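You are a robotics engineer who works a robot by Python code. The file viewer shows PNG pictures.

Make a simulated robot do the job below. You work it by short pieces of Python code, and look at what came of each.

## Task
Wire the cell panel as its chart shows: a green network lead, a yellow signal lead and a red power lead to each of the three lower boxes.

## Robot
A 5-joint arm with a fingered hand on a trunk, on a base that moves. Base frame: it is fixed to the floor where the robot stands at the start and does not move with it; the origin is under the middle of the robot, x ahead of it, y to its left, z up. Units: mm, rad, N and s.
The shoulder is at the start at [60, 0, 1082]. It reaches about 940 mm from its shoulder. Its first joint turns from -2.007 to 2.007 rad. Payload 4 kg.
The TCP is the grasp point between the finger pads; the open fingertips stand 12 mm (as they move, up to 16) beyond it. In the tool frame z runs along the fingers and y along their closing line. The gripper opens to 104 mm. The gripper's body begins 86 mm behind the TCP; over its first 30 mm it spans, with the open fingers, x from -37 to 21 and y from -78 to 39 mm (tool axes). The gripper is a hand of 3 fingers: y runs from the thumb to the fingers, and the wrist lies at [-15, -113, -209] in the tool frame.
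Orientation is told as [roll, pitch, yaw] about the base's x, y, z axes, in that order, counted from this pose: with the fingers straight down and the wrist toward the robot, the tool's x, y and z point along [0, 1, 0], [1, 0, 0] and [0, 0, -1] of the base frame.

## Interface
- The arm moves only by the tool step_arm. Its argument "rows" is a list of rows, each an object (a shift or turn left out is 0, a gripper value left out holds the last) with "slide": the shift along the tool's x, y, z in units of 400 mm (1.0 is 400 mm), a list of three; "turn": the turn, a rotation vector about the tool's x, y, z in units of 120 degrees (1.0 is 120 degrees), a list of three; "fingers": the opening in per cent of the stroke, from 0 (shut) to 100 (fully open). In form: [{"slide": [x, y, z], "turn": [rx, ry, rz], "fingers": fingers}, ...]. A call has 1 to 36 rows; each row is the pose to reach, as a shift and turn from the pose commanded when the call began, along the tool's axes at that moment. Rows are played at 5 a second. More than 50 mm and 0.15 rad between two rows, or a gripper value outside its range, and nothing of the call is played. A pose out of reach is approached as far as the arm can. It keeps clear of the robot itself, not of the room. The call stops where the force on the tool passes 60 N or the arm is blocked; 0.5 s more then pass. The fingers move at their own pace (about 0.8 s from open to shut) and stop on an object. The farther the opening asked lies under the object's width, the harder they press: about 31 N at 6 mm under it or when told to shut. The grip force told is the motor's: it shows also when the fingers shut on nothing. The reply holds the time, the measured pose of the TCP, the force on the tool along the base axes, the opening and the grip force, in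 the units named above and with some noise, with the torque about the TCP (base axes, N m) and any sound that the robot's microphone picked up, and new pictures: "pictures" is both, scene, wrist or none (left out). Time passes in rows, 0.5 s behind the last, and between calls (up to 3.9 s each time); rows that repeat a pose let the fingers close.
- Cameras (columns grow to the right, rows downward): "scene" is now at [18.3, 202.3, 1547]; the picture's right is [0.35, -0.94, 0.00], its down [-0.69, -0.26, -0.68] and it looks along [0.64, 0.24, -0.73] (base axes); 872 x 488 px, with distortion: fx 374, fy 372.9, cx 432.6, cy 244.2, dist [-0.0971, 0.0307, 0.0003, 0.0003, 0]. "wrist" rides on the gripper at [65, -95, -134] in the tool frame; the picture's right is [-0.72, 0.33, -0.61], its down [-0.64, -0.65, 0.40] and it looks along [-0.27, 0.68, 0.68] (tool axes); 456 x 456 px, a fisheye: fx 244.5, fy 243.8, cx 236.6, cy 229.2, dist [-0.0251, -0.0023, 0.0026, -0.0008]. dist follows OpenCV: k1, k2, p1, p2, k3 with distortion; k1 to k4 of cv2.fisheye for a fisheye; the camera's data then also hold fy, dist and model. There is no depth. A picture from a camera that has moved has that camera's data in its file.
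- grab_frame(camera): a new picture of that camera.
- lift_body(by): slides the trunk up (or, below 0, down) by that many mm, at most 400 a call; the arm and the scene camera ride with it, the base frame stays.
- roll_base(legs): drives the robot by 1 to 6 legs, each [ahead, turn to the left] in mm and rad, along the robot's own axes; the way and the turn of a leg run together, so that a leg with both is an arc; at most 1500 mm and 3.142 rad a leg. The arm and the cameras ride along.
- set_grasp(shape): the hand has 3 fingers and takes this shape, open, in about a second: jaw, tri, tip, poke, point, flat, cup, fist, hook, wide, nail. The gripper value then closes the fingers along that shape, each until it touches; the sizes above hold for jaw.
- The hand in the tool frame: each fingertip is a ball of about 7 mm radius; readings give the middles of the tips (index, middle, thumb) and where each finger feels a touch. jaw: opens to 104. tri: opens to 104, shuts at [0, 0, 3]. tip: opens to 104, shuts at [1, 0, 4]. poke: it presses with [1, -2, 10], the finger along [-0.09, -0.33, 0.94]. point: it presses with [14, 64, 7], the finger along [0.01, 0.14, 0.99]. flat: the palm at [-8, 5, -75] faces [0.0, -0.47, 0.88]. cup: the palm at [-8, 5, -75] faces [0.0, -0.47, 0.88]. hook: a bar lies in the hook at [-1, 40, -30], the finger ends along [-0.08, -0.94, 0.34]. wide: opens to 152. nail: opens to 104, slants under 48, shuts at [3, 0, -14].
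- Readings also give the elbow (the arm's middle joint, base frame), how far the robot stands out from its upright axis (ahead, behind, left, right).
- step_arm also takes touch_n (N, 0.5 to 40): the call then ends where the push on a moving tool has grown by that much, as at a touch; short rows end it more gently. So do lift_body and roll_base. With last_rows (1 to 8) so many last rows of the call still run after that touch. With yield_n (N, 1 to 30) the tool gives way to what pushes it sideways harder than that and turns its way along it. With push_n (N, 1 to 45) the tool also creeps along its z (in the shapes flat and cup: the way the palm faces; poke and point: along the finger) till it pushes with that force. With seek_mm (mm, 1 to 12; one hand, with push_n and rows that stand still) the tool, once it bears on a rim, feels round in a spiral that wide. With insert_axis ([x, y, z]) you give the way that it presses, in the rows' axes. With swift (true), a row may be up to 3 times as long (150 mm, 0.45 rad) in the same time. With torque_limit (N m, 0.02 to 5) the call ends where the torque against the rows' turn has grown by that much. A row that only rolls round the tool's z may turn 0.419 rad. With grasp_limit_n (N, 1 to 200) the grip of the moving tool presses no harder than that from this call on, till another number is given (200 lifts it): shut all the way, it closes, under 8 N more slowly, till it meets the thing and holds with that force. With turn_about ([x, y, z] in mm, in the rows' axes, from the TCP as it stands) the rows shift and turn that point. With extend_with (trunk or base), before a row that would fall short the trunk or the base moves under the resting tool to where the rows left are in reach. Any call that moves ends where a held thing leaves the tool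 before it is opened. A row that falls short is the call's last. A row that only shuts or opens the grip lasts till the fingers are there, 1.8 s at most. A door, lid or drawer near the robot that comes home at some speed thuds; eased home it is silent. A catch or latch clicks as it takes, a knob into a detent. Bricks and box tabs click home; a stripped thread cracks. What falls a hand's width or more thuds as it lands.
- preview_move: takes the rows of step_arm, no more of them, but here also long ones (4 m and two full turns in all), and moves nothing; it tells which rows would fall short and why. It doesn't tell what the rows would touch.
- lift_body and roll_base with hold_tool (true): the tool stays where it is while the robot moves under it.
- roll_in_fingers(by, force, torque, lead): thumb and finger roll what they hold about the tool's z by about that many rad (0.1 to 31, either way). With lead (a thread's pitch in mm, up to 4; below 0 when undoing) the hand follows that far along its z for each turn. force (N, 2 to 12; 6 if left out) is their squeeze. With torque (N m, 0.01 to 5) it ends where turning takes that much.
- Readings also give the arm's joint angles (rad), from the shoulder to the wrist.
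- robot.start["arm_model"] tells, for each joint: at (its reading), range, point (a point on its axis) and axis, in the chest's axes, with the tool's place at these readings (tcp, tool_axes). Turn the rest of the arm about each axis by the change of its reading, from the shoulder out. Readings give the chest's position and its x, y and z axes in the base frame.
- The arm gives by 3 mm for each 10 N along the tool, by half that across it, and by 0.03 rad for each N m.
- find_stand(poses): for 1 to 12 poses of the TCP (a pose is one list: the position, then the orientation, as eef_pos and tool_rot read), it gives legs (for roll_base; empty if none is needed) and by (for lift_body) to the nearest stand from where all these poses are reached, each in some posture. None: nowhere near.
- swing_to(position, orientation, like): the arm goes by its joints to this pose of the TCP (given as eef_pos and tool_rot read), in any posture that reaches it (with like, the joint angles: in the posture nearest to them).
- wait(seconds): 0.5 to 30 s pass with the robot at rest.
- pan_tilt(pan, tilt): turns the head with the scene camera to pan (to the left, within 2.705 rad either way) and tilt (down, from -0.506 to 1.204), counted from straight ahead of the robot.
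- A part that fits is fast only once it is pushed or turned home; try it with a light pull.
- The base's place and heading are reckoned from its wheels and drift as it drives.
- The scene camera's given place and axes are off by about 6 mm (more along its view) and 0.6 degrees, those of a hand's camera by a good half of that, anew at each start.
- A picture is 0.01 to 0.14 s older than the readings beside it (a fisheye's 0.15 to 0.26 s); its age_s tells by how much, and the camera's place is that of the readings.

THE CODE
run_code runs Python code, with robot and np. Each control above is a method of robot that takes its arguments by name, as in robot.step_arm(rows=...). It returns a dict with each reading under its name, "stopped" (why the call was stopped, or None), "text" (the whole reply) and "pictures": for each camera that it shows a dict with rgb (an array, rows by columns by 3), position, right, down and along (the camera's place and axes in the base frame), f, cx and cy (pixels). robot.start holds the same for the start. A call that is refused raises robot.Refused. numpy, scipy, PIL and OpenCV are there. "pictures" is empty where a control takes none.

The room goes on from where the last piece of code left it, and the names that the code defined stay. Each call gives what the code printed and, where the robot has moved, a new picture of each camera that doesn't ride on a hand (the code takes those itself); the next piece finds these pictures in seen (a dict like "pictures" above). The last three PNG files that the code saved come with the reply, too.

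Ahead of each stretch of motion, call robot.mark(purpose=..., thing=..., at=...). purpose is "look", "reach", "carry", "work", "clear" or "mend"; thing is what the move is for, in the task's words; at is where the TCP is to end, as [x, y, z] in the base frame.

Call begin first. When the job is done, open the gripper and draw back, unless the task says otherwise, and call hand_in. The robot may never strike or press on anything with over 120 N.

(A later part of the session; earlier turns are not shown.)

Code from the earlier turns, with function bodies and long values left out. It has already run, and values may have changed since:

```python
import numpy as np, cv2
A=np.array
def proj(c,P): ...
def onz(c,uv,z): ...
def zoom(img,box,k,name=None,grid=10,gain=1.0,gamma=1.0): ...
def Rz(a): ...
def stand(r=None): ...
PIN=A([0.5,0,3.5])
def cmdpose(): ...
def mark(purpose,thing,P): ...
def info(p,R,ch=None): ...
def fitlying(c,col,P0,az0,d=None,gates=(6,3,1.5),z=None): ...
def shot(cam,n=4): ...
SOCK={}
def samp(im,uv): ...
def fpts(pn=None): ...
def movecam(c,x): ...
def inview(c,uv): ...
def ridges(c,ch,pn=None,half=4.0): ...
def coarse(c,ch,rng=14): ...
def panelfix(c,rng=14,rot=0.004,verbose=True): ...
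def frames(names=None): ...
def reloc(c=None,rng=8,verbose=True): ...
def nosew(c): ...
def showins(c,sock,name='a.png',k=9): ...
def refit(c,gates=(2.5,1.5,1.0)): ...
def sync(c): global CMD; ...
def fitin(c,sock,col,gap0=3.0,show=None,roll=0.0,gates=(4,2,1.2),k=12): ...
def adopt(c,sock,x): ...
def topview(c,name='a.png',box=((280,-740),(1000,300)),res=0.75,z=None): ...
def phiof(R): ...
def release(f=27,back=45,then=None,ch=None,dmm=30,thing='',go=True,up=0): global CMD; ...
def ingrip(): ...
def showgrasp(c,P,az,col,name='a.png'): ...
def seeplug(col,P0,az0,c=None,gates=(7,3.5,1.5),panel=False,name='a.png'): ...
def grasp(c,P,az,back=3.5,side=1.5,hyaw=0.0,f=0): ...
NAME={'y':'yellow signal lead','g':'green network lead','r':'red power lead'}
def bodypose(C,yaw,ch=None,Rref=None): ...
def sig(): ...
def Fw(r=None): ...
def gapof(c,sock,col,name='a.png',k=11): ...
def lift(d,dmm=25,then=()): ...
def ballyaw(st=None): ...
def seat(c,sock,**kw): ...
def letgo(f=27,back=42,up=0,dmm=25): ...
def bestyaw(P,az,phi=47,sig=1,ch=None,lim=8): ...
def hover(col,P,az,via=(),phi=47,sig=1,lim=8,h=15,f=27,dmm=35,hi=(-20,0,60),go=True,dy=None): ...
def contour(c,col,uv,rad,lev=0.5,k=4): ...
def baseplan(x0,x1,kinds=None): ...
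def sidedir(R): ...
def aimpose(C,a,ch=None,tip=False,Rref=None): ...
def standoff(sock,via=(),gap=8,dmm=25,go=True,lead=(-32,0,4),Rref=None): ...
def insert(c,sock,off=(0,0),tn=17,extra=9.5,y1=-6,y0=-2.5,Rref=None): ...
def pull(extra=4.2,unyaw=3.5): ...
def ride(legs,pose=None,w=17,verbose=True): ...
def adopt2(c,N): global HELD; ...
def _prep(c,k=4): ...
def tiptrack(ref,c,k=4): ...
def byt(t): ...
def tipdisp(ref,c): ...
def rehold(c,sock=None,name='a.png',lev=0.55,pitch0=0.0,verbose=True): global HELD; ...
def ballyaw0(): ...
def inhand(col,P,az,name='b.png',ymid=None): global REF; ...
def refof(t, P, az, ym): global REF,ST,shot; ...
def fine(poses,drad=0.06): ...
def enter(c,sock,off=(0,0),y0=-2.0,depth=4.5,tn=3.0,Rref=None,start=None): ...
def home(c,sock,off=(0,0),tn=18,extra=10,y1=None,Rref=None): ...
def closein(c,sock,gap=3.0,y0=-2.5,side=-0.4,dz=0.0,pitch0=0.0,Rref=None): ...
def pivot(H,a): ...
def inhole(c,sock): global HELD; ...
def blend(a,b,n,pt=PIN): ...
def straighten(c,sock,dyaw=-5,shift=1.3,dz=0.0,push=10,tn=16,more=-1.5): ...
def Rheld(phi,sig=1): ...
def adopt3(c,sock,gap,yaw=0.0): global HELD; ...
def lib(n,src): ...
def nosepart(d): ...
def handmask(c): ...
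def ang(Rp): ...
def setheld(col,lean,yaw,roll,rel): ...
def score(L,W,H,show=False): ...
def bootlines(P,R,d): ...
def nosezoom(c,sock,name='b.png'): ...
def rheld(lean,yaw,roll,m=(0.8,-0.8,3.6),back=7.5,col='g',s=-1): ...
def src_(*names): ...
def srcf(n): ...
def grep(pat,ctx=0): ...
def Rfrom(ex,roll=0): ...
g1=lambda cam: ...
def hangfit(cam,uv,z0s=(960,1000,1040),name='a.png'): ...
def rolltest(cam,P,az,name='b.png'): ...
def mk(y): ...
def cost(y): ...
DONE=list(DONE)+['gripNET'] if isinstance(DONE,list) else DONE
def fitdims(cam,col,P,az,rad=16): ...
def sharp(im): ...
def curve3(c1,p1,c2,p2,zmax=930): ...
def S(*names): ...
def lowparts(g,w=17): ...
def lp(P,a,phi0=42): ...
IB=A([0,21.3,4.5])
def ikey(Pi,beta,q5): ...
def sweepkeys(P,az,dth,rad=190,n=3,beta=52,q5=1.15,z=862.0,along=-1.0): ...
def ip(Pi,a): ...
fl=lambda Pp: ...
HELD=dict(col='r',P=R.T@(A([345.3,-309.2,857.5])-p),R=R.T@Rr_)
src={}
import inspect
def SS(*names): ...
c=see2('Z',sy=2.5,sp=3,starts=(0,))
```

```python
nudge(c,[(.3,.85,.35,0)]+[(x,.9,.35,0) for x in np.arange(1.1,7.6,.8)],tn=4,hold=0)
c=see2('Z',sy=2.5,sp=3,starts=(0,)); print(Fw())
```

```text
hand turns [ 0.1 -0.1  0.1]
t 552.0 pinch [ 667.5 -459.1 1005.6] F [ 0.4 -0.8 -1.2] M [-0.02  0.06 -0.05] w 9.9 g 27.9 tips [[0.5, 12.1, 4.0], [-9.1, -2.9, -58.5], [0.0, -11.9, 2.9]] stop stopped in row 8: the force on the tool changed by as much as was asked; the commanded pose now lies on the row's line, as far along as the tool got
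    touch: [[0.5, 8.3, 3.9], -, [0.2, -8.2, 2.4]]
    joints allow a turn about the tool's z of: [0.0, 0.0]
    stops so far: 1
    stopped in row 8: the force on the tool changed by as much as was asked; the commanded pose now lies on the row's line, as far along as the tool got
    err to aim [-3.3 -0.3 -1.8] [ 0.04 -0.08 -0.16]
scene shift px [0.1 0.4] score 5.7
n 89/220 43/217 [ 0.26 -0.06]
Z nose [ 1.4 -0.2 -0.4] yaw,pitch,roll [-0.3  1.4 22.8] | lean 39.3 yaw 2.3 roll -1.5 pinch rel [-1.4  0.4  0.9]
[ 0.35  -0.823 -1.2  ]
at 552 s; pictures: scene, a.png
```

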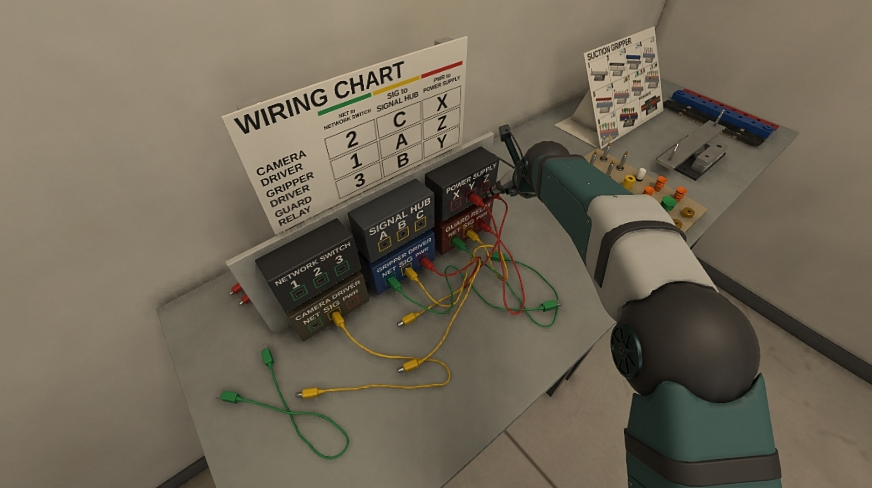

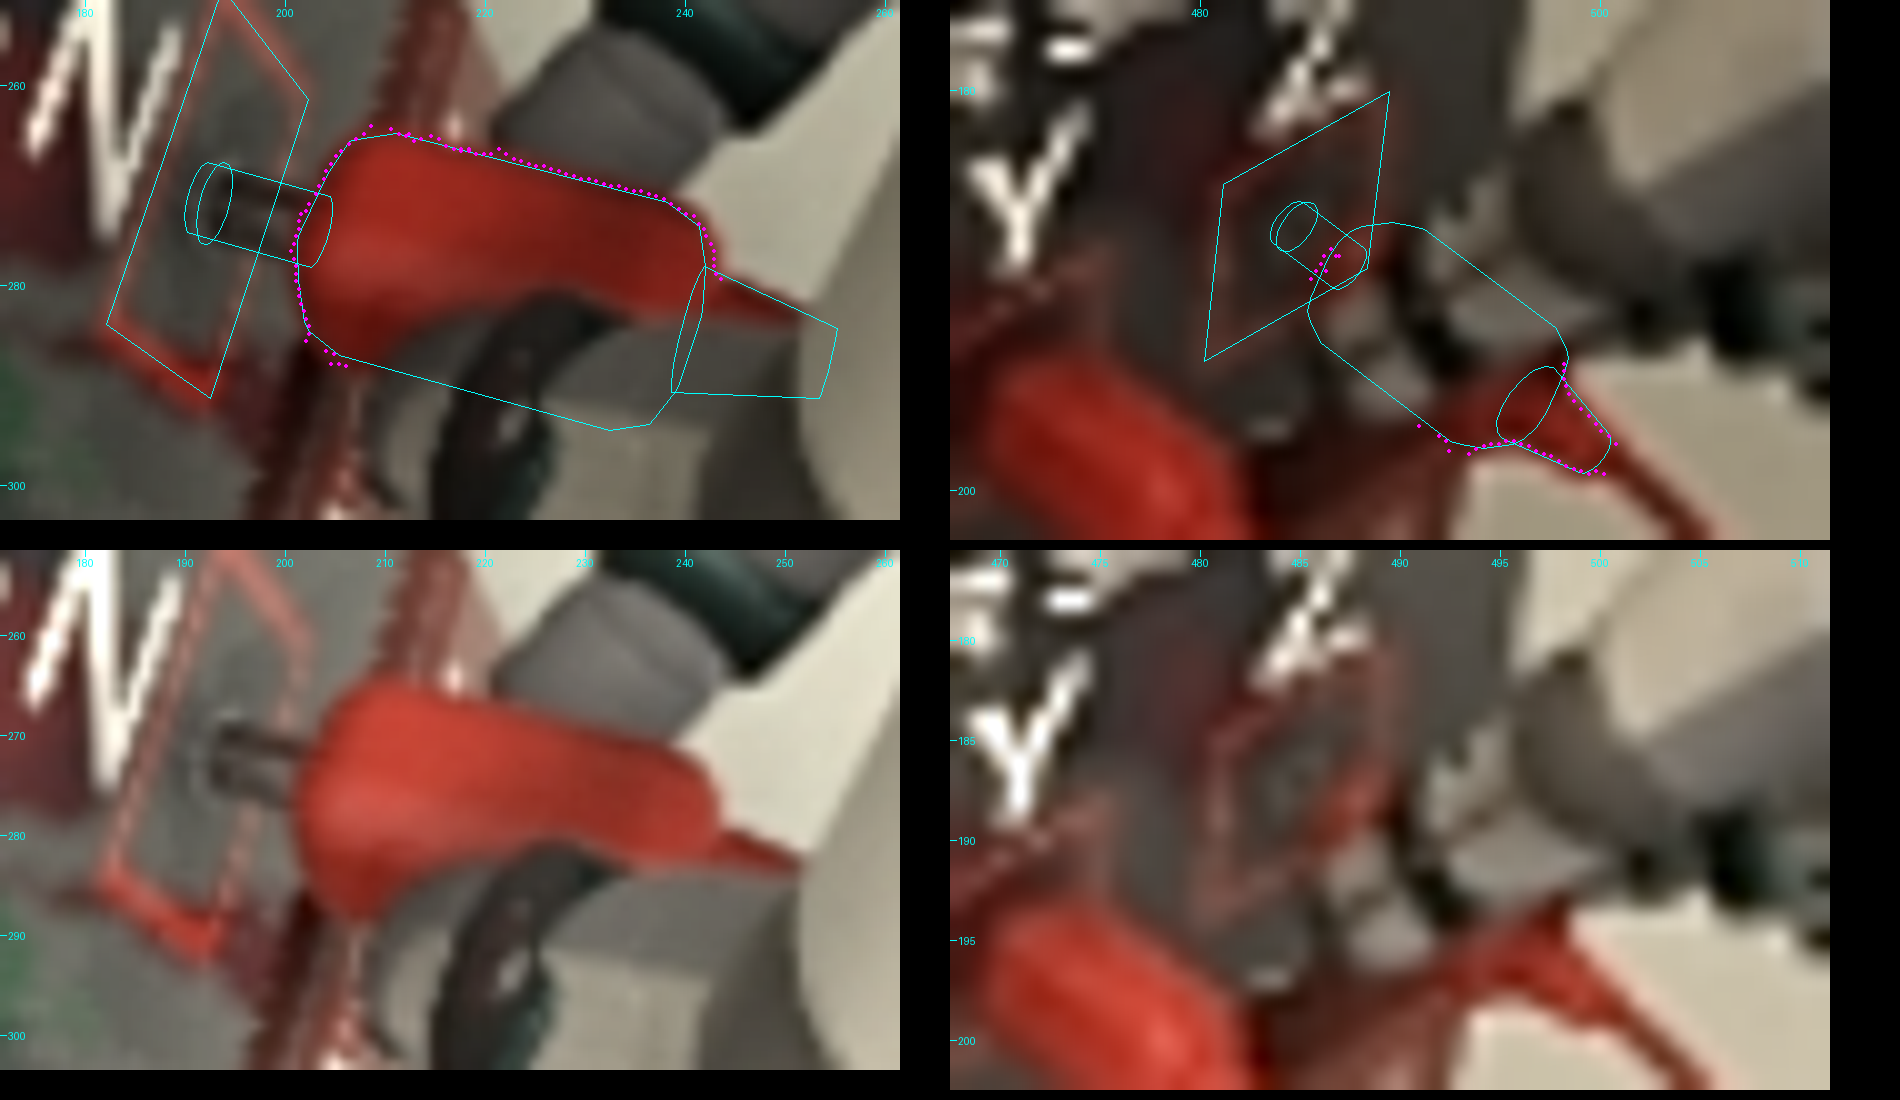

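```python
ok,c=presshome(c,'Z',L=19.5)
```

```text
hand turns [ 2.5 -1.8 -3.3]
t 555.6 pinch [ 675.8 -460.  1006.3] F [-7.2 -0.8  1.5] M [ 0.    0.05 -0.06] w 10.0 g 30.8 tips [[0.5, 12.1, 4.0], [-7.8, -1.8, -58.2], [-2.7, -12.2, 1.8]] stop stopped in row 14: the force on the tool changed by as much as was asked; the commanded pose now lies on the row's line, as far along as the tool got
    touch: [[1.1, 8.5, 4.3], -, [-0.7, -7.6, 1.7]]
    joints allow a turn about the tool's z of: [0.349, 0.0]
    heard: snap
    stops so far: 1
    stopped in row 14: the force on the tool changed by as much as was asked; the commanded pose now lies on the row's line, as far along as the tool got
    err to aim [-11.   -0.2  -1.4] [ 0.16  0.28 -0.38]
snap
t 556.9 pinch [ 675.1 -459.9 1006.9] F [ 4.7  0.4 -0.1] M [ 0.03  0.02 -0.02] w 10.0 g 30.9 tips [[0.8, 10.6, 3.6], [-7.8, -1.8, -58.2], [-1.2, -12.7, 2.2]] stop None
    touch: [[1.3, 7.9, 3.7], -, [0.5, -8.6, 1.7]]
    joints allow a turn about the tool's z of: [0.0, 0.0]
    stops so far: 1
    err to aim [4.5 0.3 0.3] [ 0.06 -0.06  0.1 ]
pull [ 4.7  0.4 -0.1]
scene shift px [ 0.2 -0.1] score 4.9
n 90/256 44/226 [ 0.3  -0.08]
Z nose [ 8.9 -0.2  0.2] yaw,pitch,roll [-0.9  1.1 26.7] | lean 40.9 yaw 3.4 roll -3.6 pinch rel [-1.4 -0.6  0.2]
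at 557 s; pictures: scene, a.png
```

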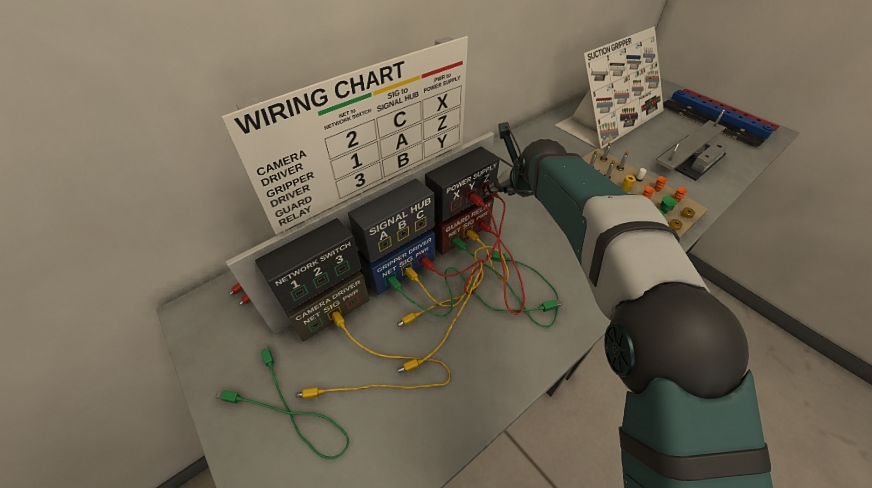

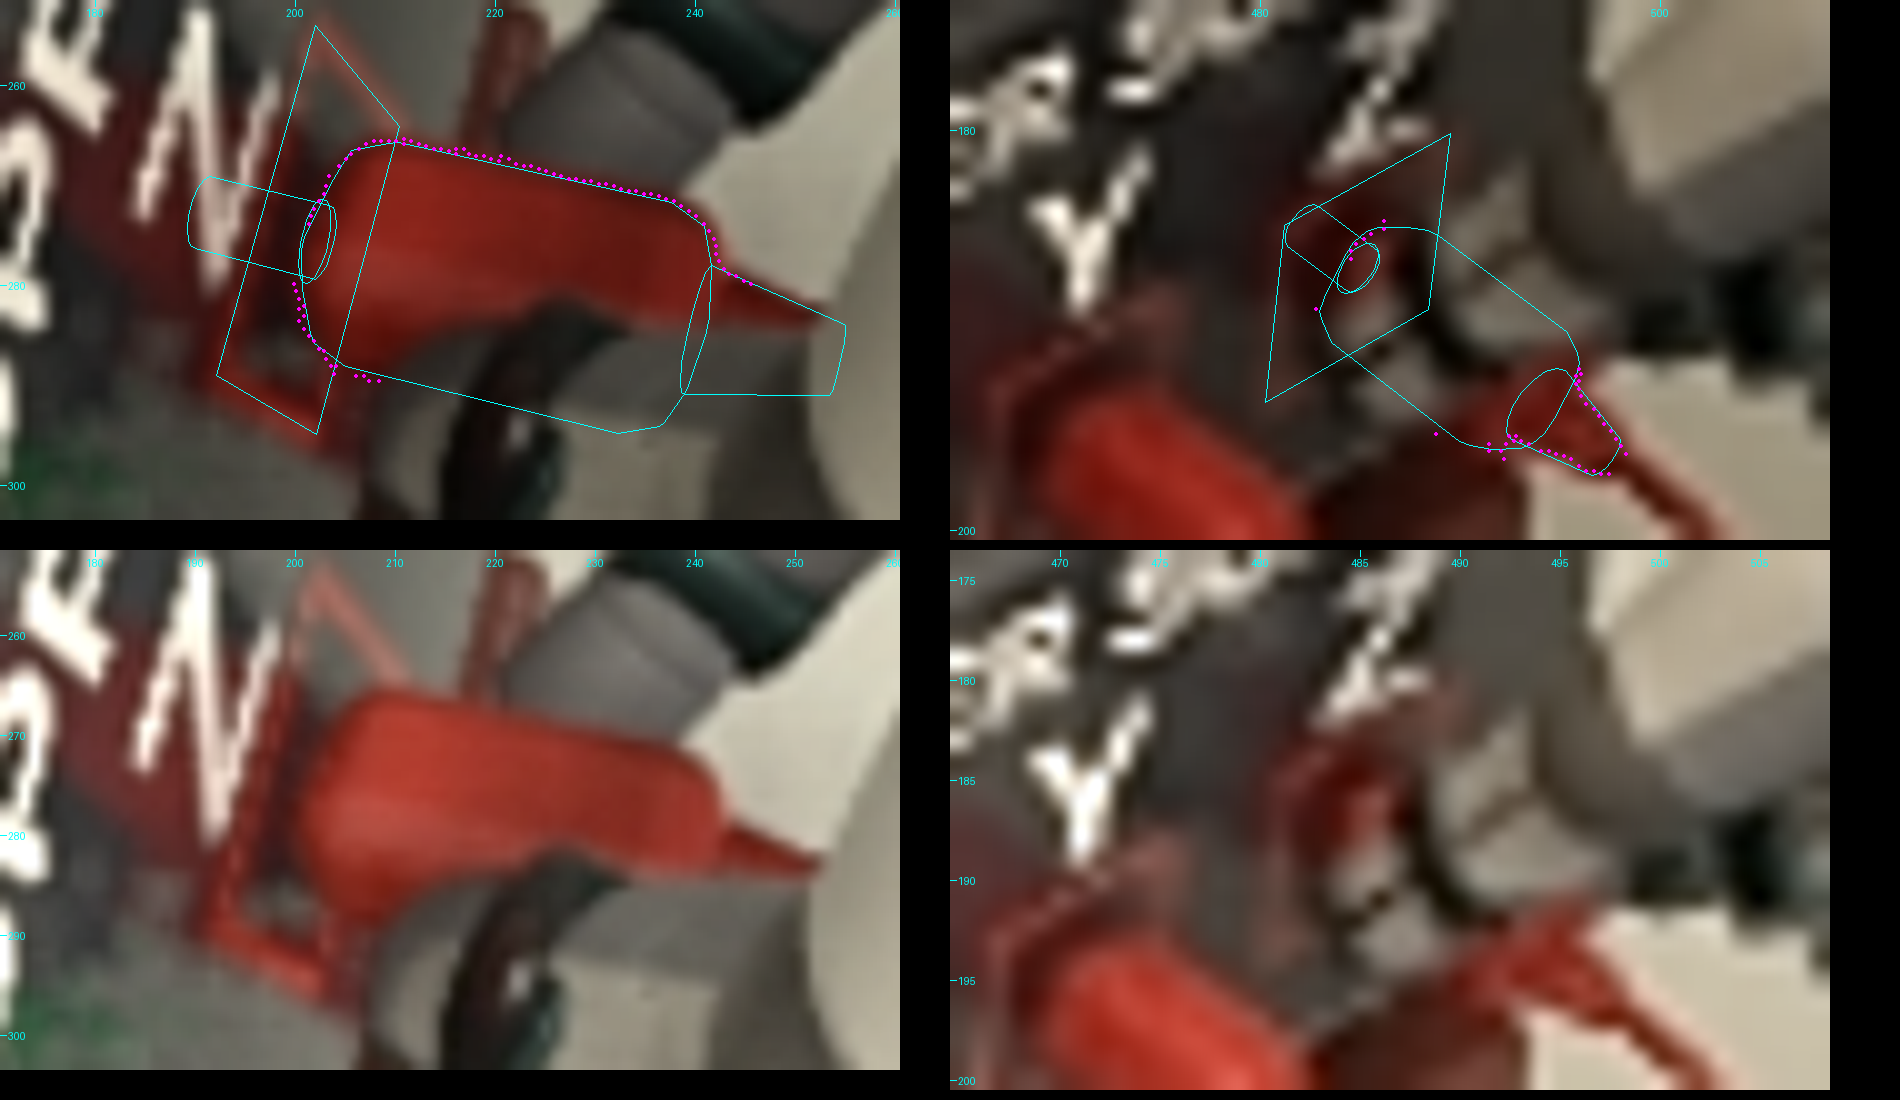

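```python
DONE.append('Z'); print(DONE)
cs=shot('scene',n=12); cf=scenefix(cs)
for nm,P0,az in (('Y1a',(596,60),60),('Y2a',(520,-120),85),('Y3a',(600,-180),75)):
    uv=proj(cf,A([P0[0],P0[1],858.])); print(nm,uv)
for nm,uv in (('Y1a',(309,393)),('Y2a',(409,366)),('Y3a',(409,319))):
    P=onz(cf,A(uv,float),858); print(nm,P)
    for az in (60,75,90):
        Q,a,K,e=fitlying(cf,'y',P,np.radians(az),gates=(2.5,1.5,1)); print('   ',Q.round(1),round(np.degrees(a),1),len(K),round(e,2))
zoom(cf,(280,200,580,420),6,'a.png',20,gain=1.4)
```

```text
['camSIG', 'gripSIG', 'guardSIG', 'guardNET', 'gripNET', 'gripPWR', 'guardPWR', 'Y', 'Z']
scene shift px [ 0.5 -0.4] score 6.6
Y1a [308.22 391.49]
Y2a [410.947 365.182]
Y3a [411.308 319.436]
Y1a [592.534  60.171 858.   ]
    [592.   57.9 858.2] 61.8 72 0.25
    [592.1  58.  858.2] 62.0 72 0.25
    [592.1  58.  858.2] 62.0 72 0.25
Y2a [ 520.971 -116.105  858.   ]
    [ 520.6 -119.7  858.2] 72.1 45 0.22
    [ 520.6 -119.8  858.2] 73.0 50 0.33
    [ 521.  -120.   858.2] 77.9 50 0.36
Y3a [ 603.82  -176.866  858.   ]
    [ 605.5 -177.4  858.2] 85.5 58 0.28
    [ 605.5 -177.4  858.2] 85.5 58 0.28
    [ 605.5 -177.4  858.2] 85.5 58 0.28
at 557 s; pictures: a.png
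```

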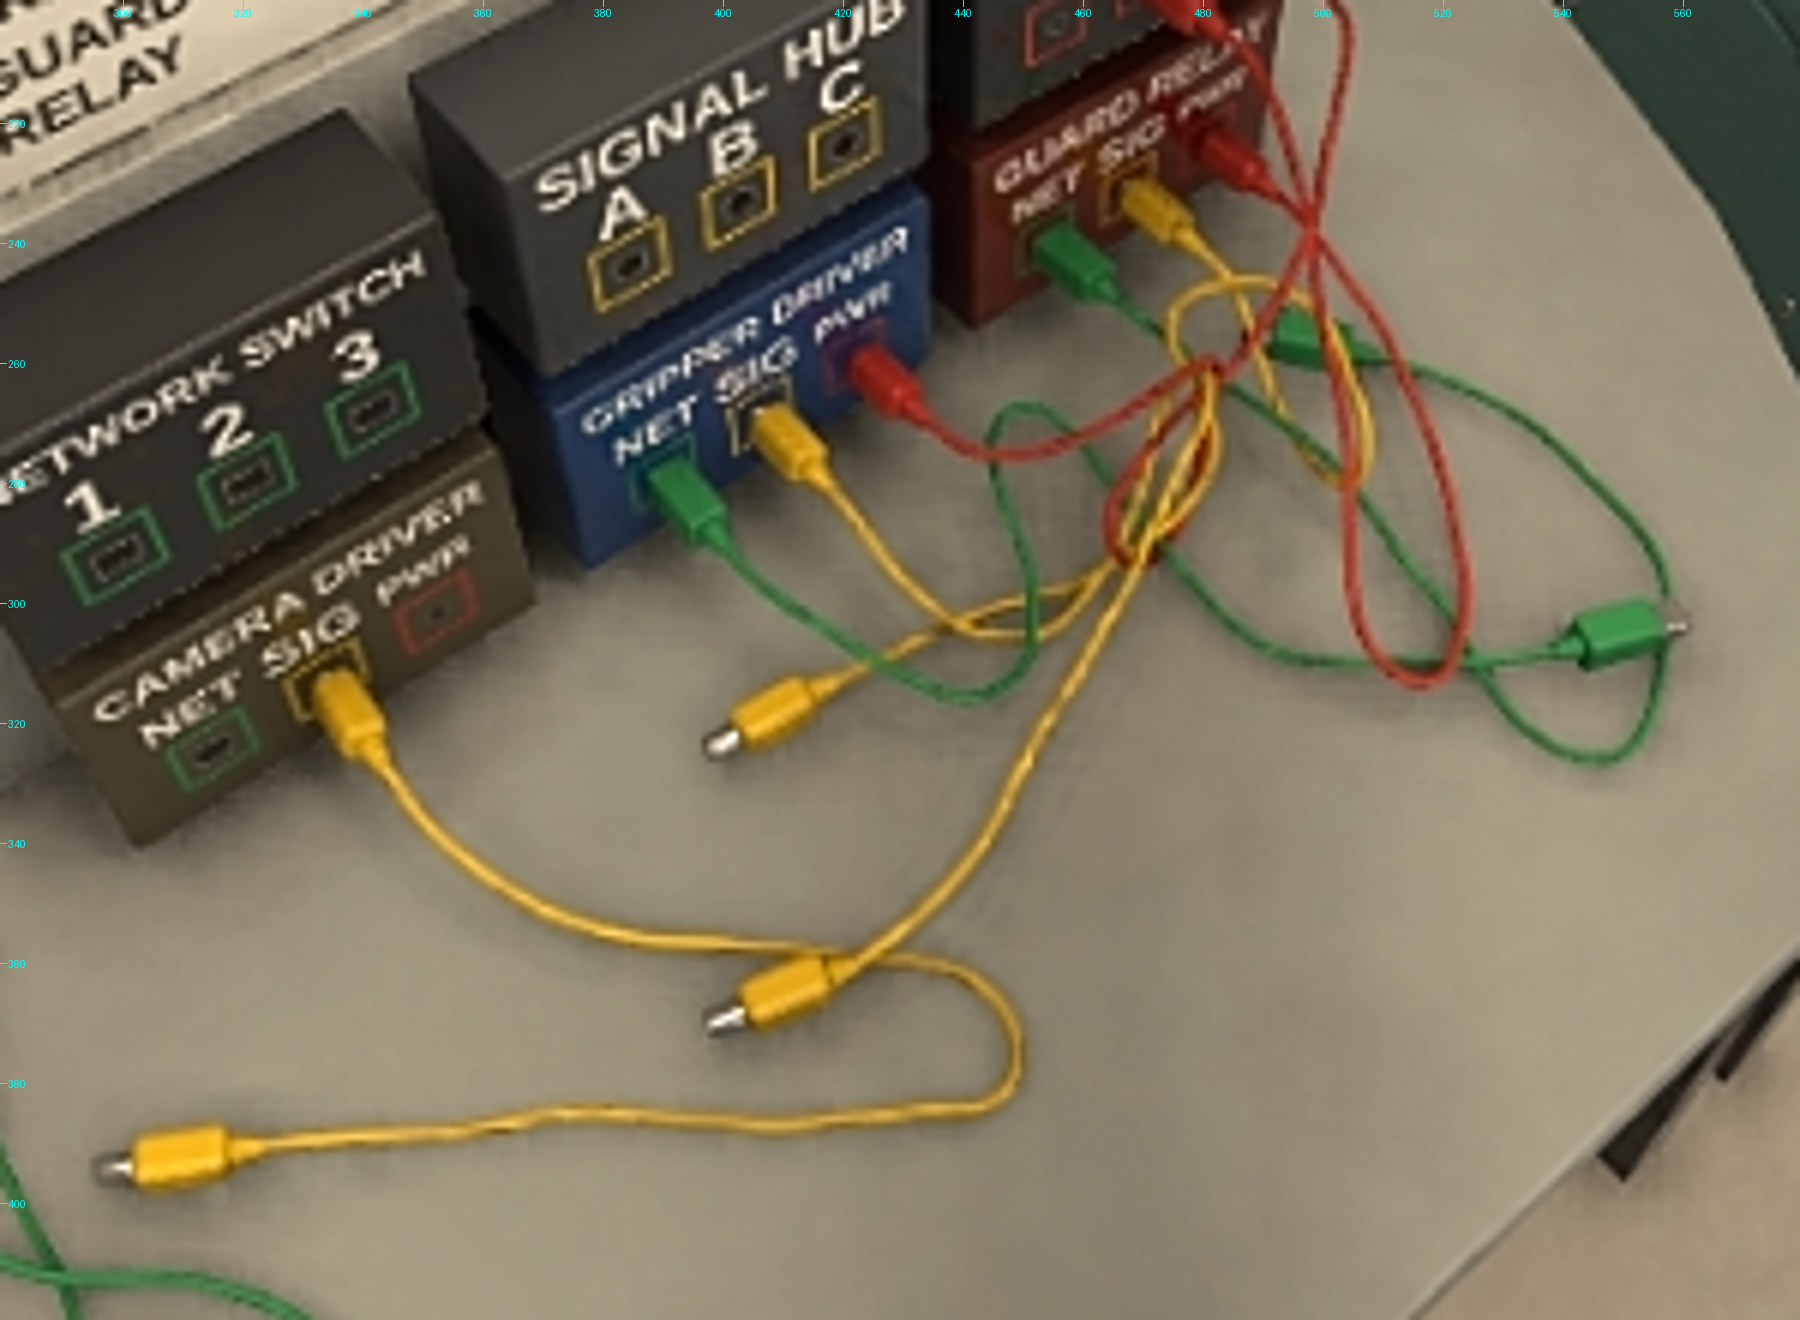

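```python
for uv in ((380,354),(390,356),(400,356.7),(410,357.3),(420,358.3),(430,359.3),(440,361.5),(449,372)):
    print(uv,onz(cf,A(uv,float),852.5).round(),onz(cf,A(uv,float),865).round())
print('nose',onz(cf,A([397,370.]),858).round(),'boot',onz(cf,A([422.5,360.5]),858).round())
print('Y3a nose',onz(cf,A([397,324.]),858).round(),'boot',onz(cf,A([419,313]),858).round())
for uv in ((425,310),(440,316),(450,312),(452,300),(440,304),(450,305.5),(450,299)): print(uv,onz(cf,A(uv,float),853).round())
H0=HELD
for ph in (40,44,48):
    HELD=fakeheld('y',ph)
    print(ph,[round(np.degrees(aimpose(SOCK[s]+[-5,0,0],-1,tip=True)[2]),1) for s in 'ABC'],[round(levelaz(A(P),50,ph),1) for P in ((520,-120,859.5),(605,-177,859.5),(592,58,859.5))])
HELD=H0
for P,az in (((520,-120,859.5),76),((605,-177,859.5),85.5),((592,58,859.5),62)):
    g=lp(P,az,5); print(P,phiof(g[1]),leanof(g[1],1),key5(g).round(2),info(*g))
print(key5().round(2))
```

```text
(380, 354) [579. -87. 852.] [573. -85. 865.]
(390, 356) [ 563. -100.  852.] [557. -98. 865.]
(400, 356.7) [ 550. -115.  852.] [ 544. -112.  865.]
(410, 357.3) [ 536. -129.  852.] [ 531. -127.  865.]
(420, 358.3) [ 522. -143.  852.] [ 518. -140.  865.]
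(430, 359.3) [ 509. -157.  852.] [ 504. -154.  865.]
(440, 361.5) [ 493. -169.  852.] [ 489. -166.  865.]
(449, 372) [ 466. -169.  852.] [ 462. -166.  865.]
nose [529. -94. 858.] boot [ 514. -143.  858.]
Y3a nose [ 610. -151.  858.] boot [ 602. -202.  858.]
(425, 310) [ 603. -218.  853.]
(440, 316) [ 571. -233.  853.]
(450, 312) [ 565. -256.  853.]
(452, 300) [ 586. -279.  853.]
(440, 304) [ 594. -252.  853.]
(450, 305.5) [ 578. -266.  853.]
(450, 299) [ 590. -277.  853.]
40 [np.float64(34.9), np.float64(32.5), np.float64(30.1)] [np.float64(35.9), np.float64(32.6), np.float64(55.2)]
44 [np.float64(35.7), np.float64(33.0), np.float64(30.3)] [np.float64(33.7), np.float64(30.3), np.float64(52.9)]
48 [np.float64(36.7), np.float64(33.7), np.float64(30.6)] [np.float64(31.7), np.float64(28.4), np.float64(51.0)]
(520, -120, 859.5) 2.139395247751759 2.139395247751674 [ 520.   -120.    859.5    52.95    0.06] q [-1.4   0.48  2.15 -0.14  0.06] err 0.000 reach 0.568 margin 0.42
(605, -177, 859.5) 7.184496737650208 -7.184496737650226 [ 605.   -177.    859.5    52.41   -0.21] q [-1.35  0.66  1.79  0.03 -0.21] err -0.000 reach 0.705 margin 0.60
(592, 58, 859.5) 30.36371860175954 30.363718601759533 [592.    58.   859.5   43.56   0.77] q [-1.7   0.62  2.05 -0.34  0.77] err 0.000 reach 0.608 margin 0.26
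[ 675.5  -460.97 1007.77   52.45    1.39]
at 557 s; pictures: none, as the robot has not moved
```

```python
sync(c)
g=lp((519,-121,886),75,5); kh=key5(g); print(kh.round(2))
keys=[(598,-478,1072,55,1.15),(540,-330,1050,55,.55),(520,-160,935,53,.12),kh]
pa=letoff(keys,go=False)
r=letoff(keys)
```

```text
[ 519.   -121.    886.     52.92    0.08]
clear {'table': (29.5, 16, 1), 'boxes': (33.9, 0, 1)} qmargin 0.41 reach 0.896
18 rows
clear {'table': (29.5, 16, 1), 'boxes': (33.9, 0, 1)} qmargin 0.41 reach 0.896
18 rows
t 562.0 pinch [ 516.8 -124.4  883.9] F [-0.1 -0.4  0.4] M [-0.02 -0.04  0.  ] w 26.4 g 0.0 tips [[0.9, 21.0, 3.7], [-9.8, -4.0, -47.0], [-0.3, -22.0, 3.2]] stop None
    joints allow a turn about the tool's z of: [0.0, 0.0]
    stops so far: 1
    err to aim [-2.2 -3.3 -2.1] [-0.38 -0.14  0.22]
at 562 s; pictures: scene
```

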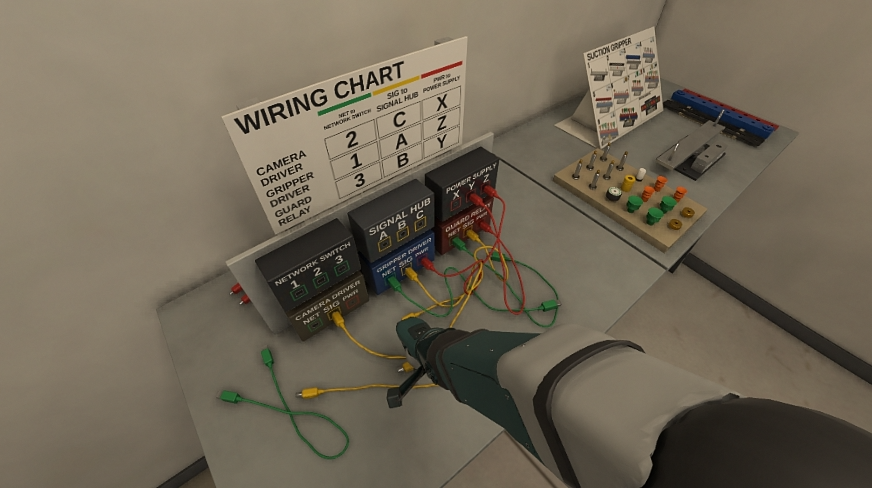

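```python
c,P,az=seeplug('y',(520,-120),75,panel=True)
zoom(c,(0,0,456,456),3,'b.png',50,gain=1.3)
uv=np.round(proj(c['fix'],P)); zoom(c,(uv[0]-70,uv[1]-50,uv[0]+70,uv[1]+40),12,'c.png',10,gain=1.4); print(uv,stand())
```

```text
panel n 252 med px 0.06 shift [-0.9 -0.6  1.9] rot [ 0.03  0.03 -0.37] sd [0.29 0.35 0.48]
plug [ 520.4 -119.6  858.2] az 76.4 n 91 e 0.33 pinch rel [-5.3  3.5 27.1] phi 2.3 hand az 74.9
[201. 282.] [15.486 23.509 -1.6  ]
at 562 s; pictures: a.png, b.png, c.png
```

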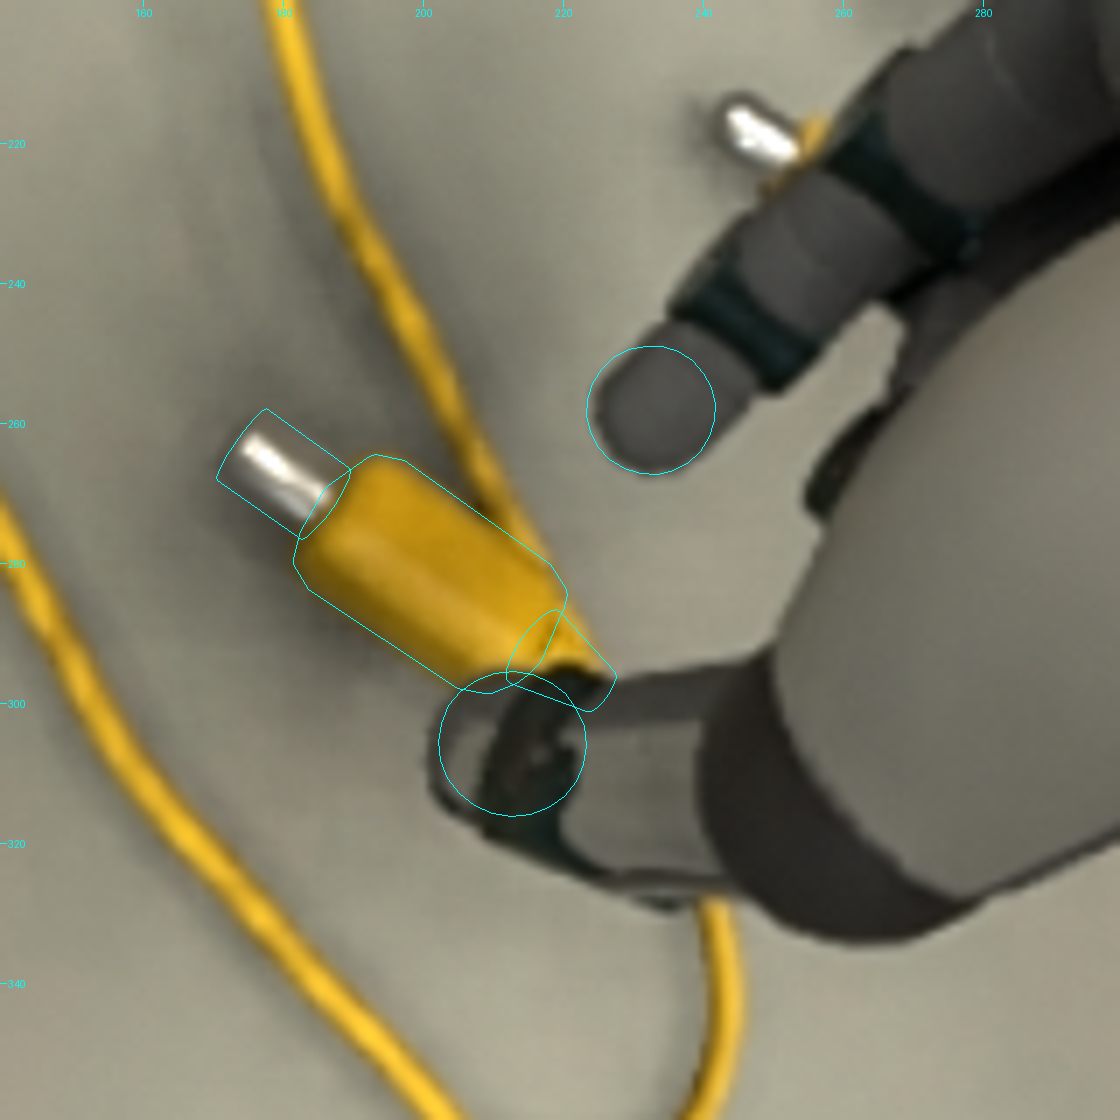

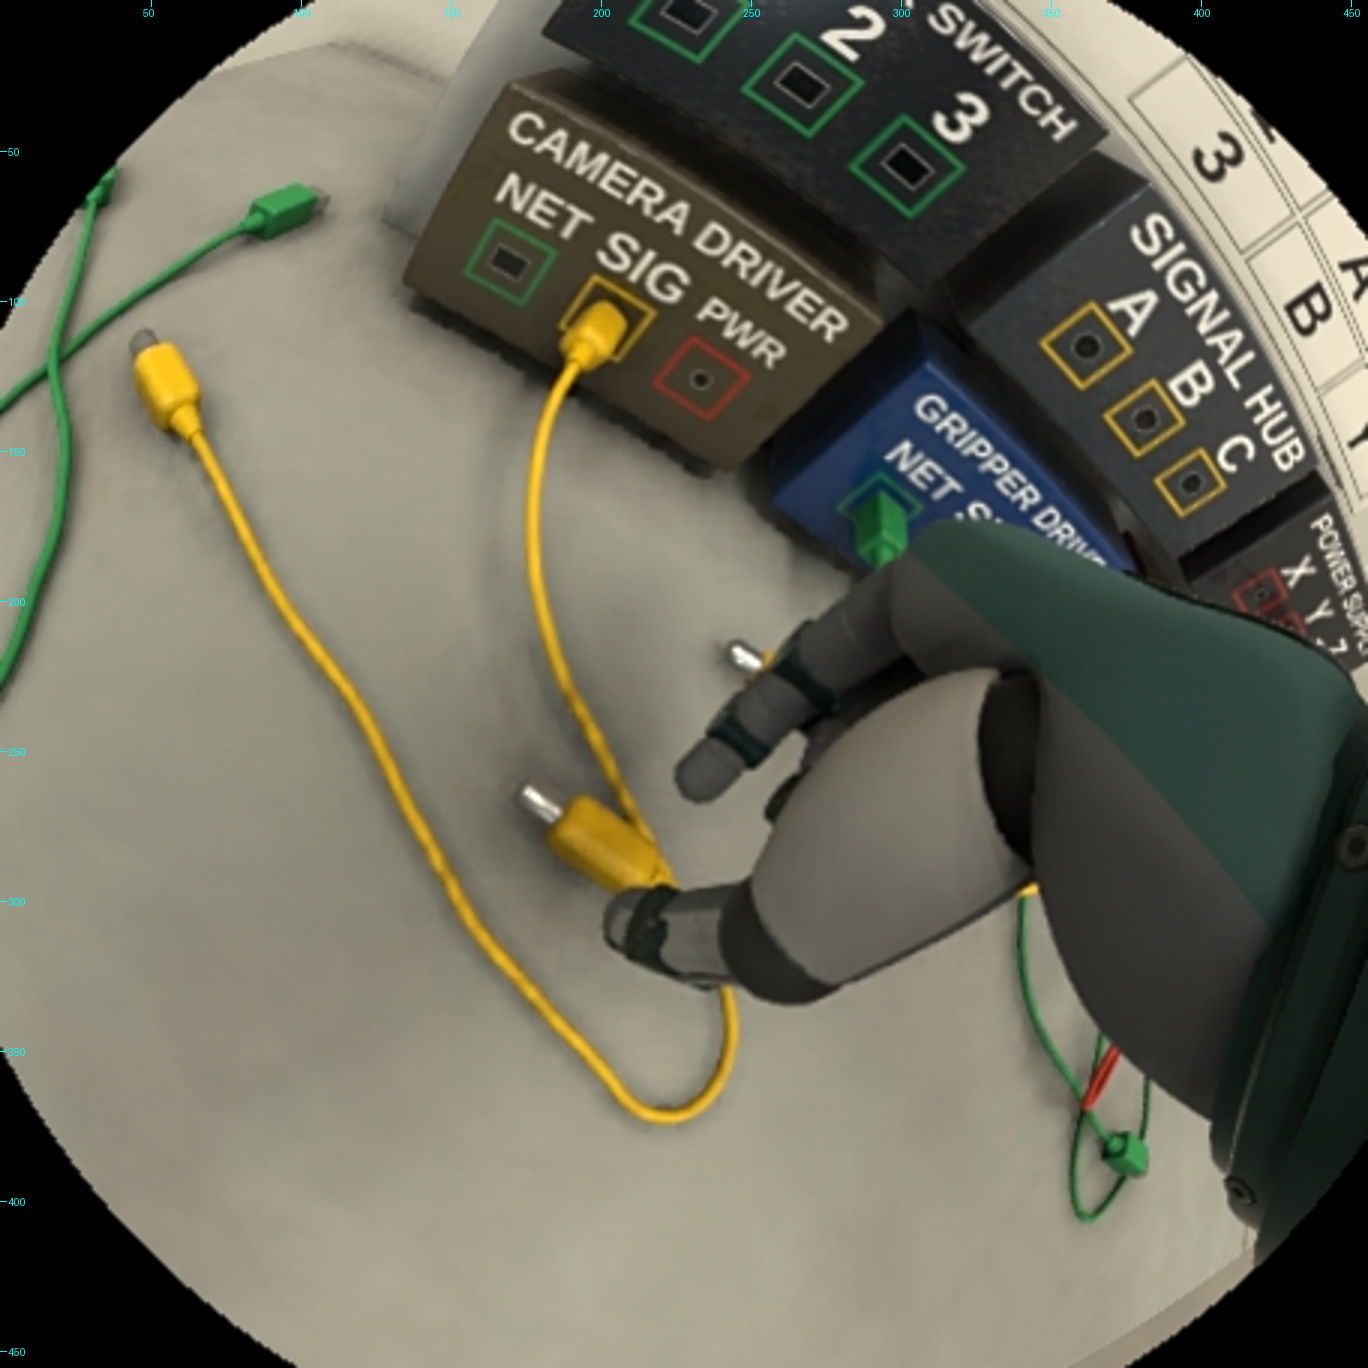

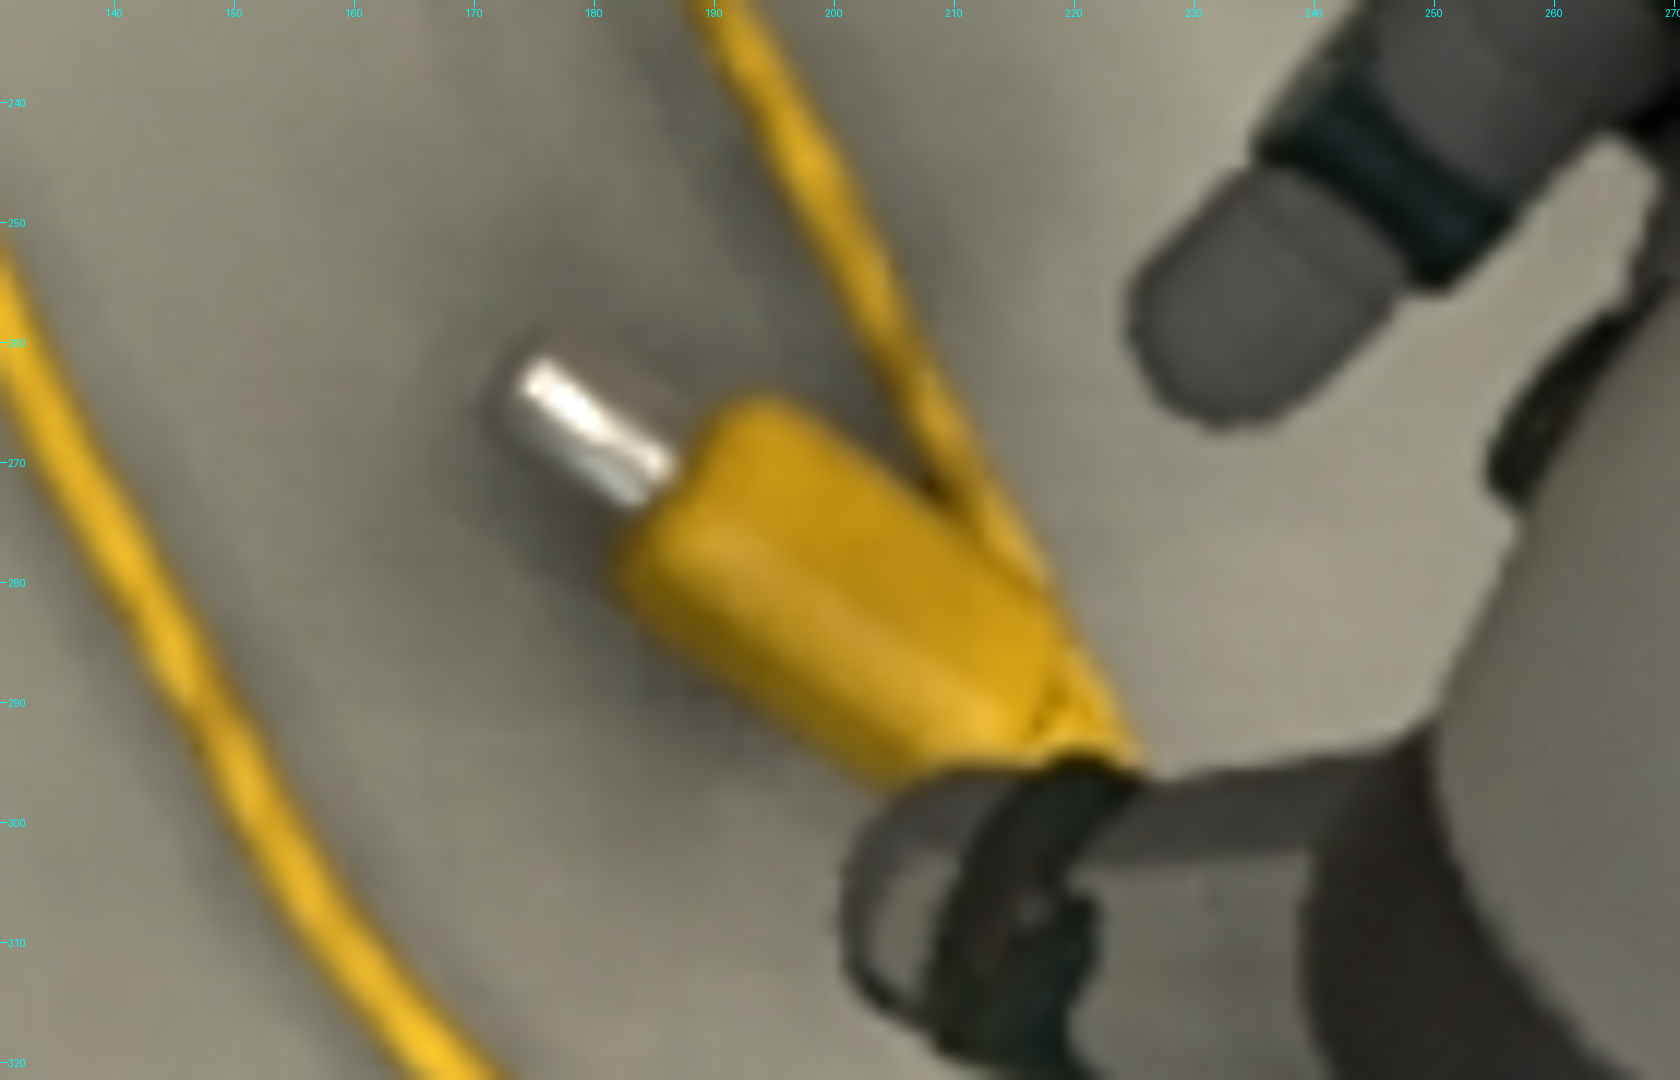

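```python
for uv in ((183,215),(190.5,232),(198,245.5),(204,258),(209.5,268.5),(215.5,279),(222,290),(243,335)):
    print(uv,[(Rz(az).T@(onz(c['fix'],A(uv,float),z)-P))[:2].round(1) for z in (852.2,856)],onz(c['fix'],A(uv,float),852.2).round())
print(PIN,IB,c['st']['fingertips']); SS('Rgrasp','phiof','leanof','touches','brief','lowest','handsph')
```

```text
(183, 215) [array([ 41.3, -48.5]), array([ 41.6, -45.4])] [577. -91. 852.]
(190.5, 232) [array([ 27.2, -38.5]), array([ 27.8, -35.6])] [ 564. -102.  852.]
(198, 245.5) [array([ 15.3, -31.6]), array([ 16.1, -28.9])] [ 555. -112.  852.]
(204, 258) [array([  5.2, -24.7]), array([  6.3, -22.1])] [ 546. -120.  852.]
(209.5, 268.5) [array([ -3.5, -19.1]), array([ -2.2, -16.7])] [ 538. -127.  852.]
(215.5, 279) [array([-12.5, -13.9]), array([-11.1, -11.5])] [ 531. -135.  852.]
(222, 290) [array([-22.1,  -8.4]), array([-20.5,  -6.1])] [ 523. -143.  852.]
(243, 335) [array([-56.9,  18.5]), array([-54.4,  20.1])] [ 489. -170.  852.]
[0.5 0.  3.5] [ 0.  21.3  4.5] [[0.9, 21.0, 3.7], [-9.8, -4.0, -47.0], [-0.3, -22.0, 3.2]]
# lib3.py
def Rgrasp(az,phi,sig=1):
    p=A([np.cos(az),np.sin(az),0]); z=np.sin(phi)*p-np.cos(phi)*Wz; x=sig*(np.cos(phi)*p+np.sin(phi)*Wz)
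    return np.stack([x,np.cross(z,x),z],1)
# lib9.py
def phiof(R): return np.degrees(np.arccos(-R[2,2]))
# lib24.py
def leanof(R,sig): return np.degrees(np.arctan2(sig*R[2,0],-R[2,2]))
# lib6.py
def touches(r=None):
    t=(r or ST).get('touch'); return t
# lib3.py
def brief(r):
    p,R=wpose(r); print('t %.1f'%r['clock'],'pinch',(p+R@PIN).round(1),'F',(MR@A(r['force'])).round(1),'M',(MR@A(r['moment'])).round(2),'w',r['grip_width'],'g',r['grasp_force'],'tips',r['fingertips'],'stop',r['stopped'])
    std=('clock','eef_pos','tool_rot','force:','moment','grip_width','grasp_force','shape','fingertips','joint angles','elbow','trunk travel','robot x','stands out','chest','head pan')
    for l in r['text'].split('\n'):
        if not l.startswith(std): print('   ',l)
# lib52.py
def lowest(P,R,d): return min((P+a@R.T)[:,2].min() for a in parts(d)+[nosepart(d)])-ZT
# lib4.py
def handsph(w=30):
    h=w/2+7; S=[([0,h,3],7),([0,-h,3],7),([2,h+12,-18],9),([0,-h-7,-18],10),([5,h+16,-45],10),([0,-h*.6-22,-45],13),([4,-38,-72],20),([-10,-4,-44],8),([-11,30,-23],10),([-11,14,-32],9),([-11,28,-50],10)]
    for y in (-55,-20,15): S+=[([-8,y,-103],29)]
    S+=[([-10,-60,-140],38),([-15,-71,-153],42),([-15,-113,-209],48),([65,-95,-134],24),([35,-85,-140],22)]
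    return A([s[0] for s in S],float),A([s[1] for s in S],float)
at 562 s; pictures: none, as the robot has not moved
```

```python
mark('reach',NAME['y'],P)
ok=descend(c,P,az,back=-11,side=0.3,hyaw=np.radians(1.5),f=21); print(ok)
c,P,az=seeplug('y',P,np.degrees(az),panel=True,spread=(0,))
```

```text
lean -> 2.6
t 564.2 pinch [ 522.7 -108.   865.3] F [-0.6  0.   0.4] M [-0.    0.01 -0.01] w 21.0 g 0.1 tips [[0.7, 18.2, 3.7], [-9.8, -4.0, -47.0], [-0.4, -18.8, 2.9]] stop stopped in row 8: the force on the tool changed by as much as was asked; the commanded pose now lies on the row's line, as far along as the tool got
    touch: [-, -, [-2.4, -16.3, 9.4]]
    joints allow a turn about the tool's z of: [0.0, 0.0]
    stops so far: 1
    stopped in row 8: the force on the tool changed by as much as was asked; the commanded pose now lies on the row's line, as far along as the tool got
    err to aim [-0.   0.8 13.7] [ 0.15  0.05 -0.28]
False
panel n 246 med px 0.06 shift [ 0.3  2.1 -0.6] rot [-0.16  0.01  0.31] sd [0.26 0.31 0.47]
plug [ 520.4 -119.6  858.2] az 76.4 n 0 e nan pinch rel [13.4  1.5  6. ] phi 2.6 hand az 76.6
at 564 s; pictures: scene, a.png
```

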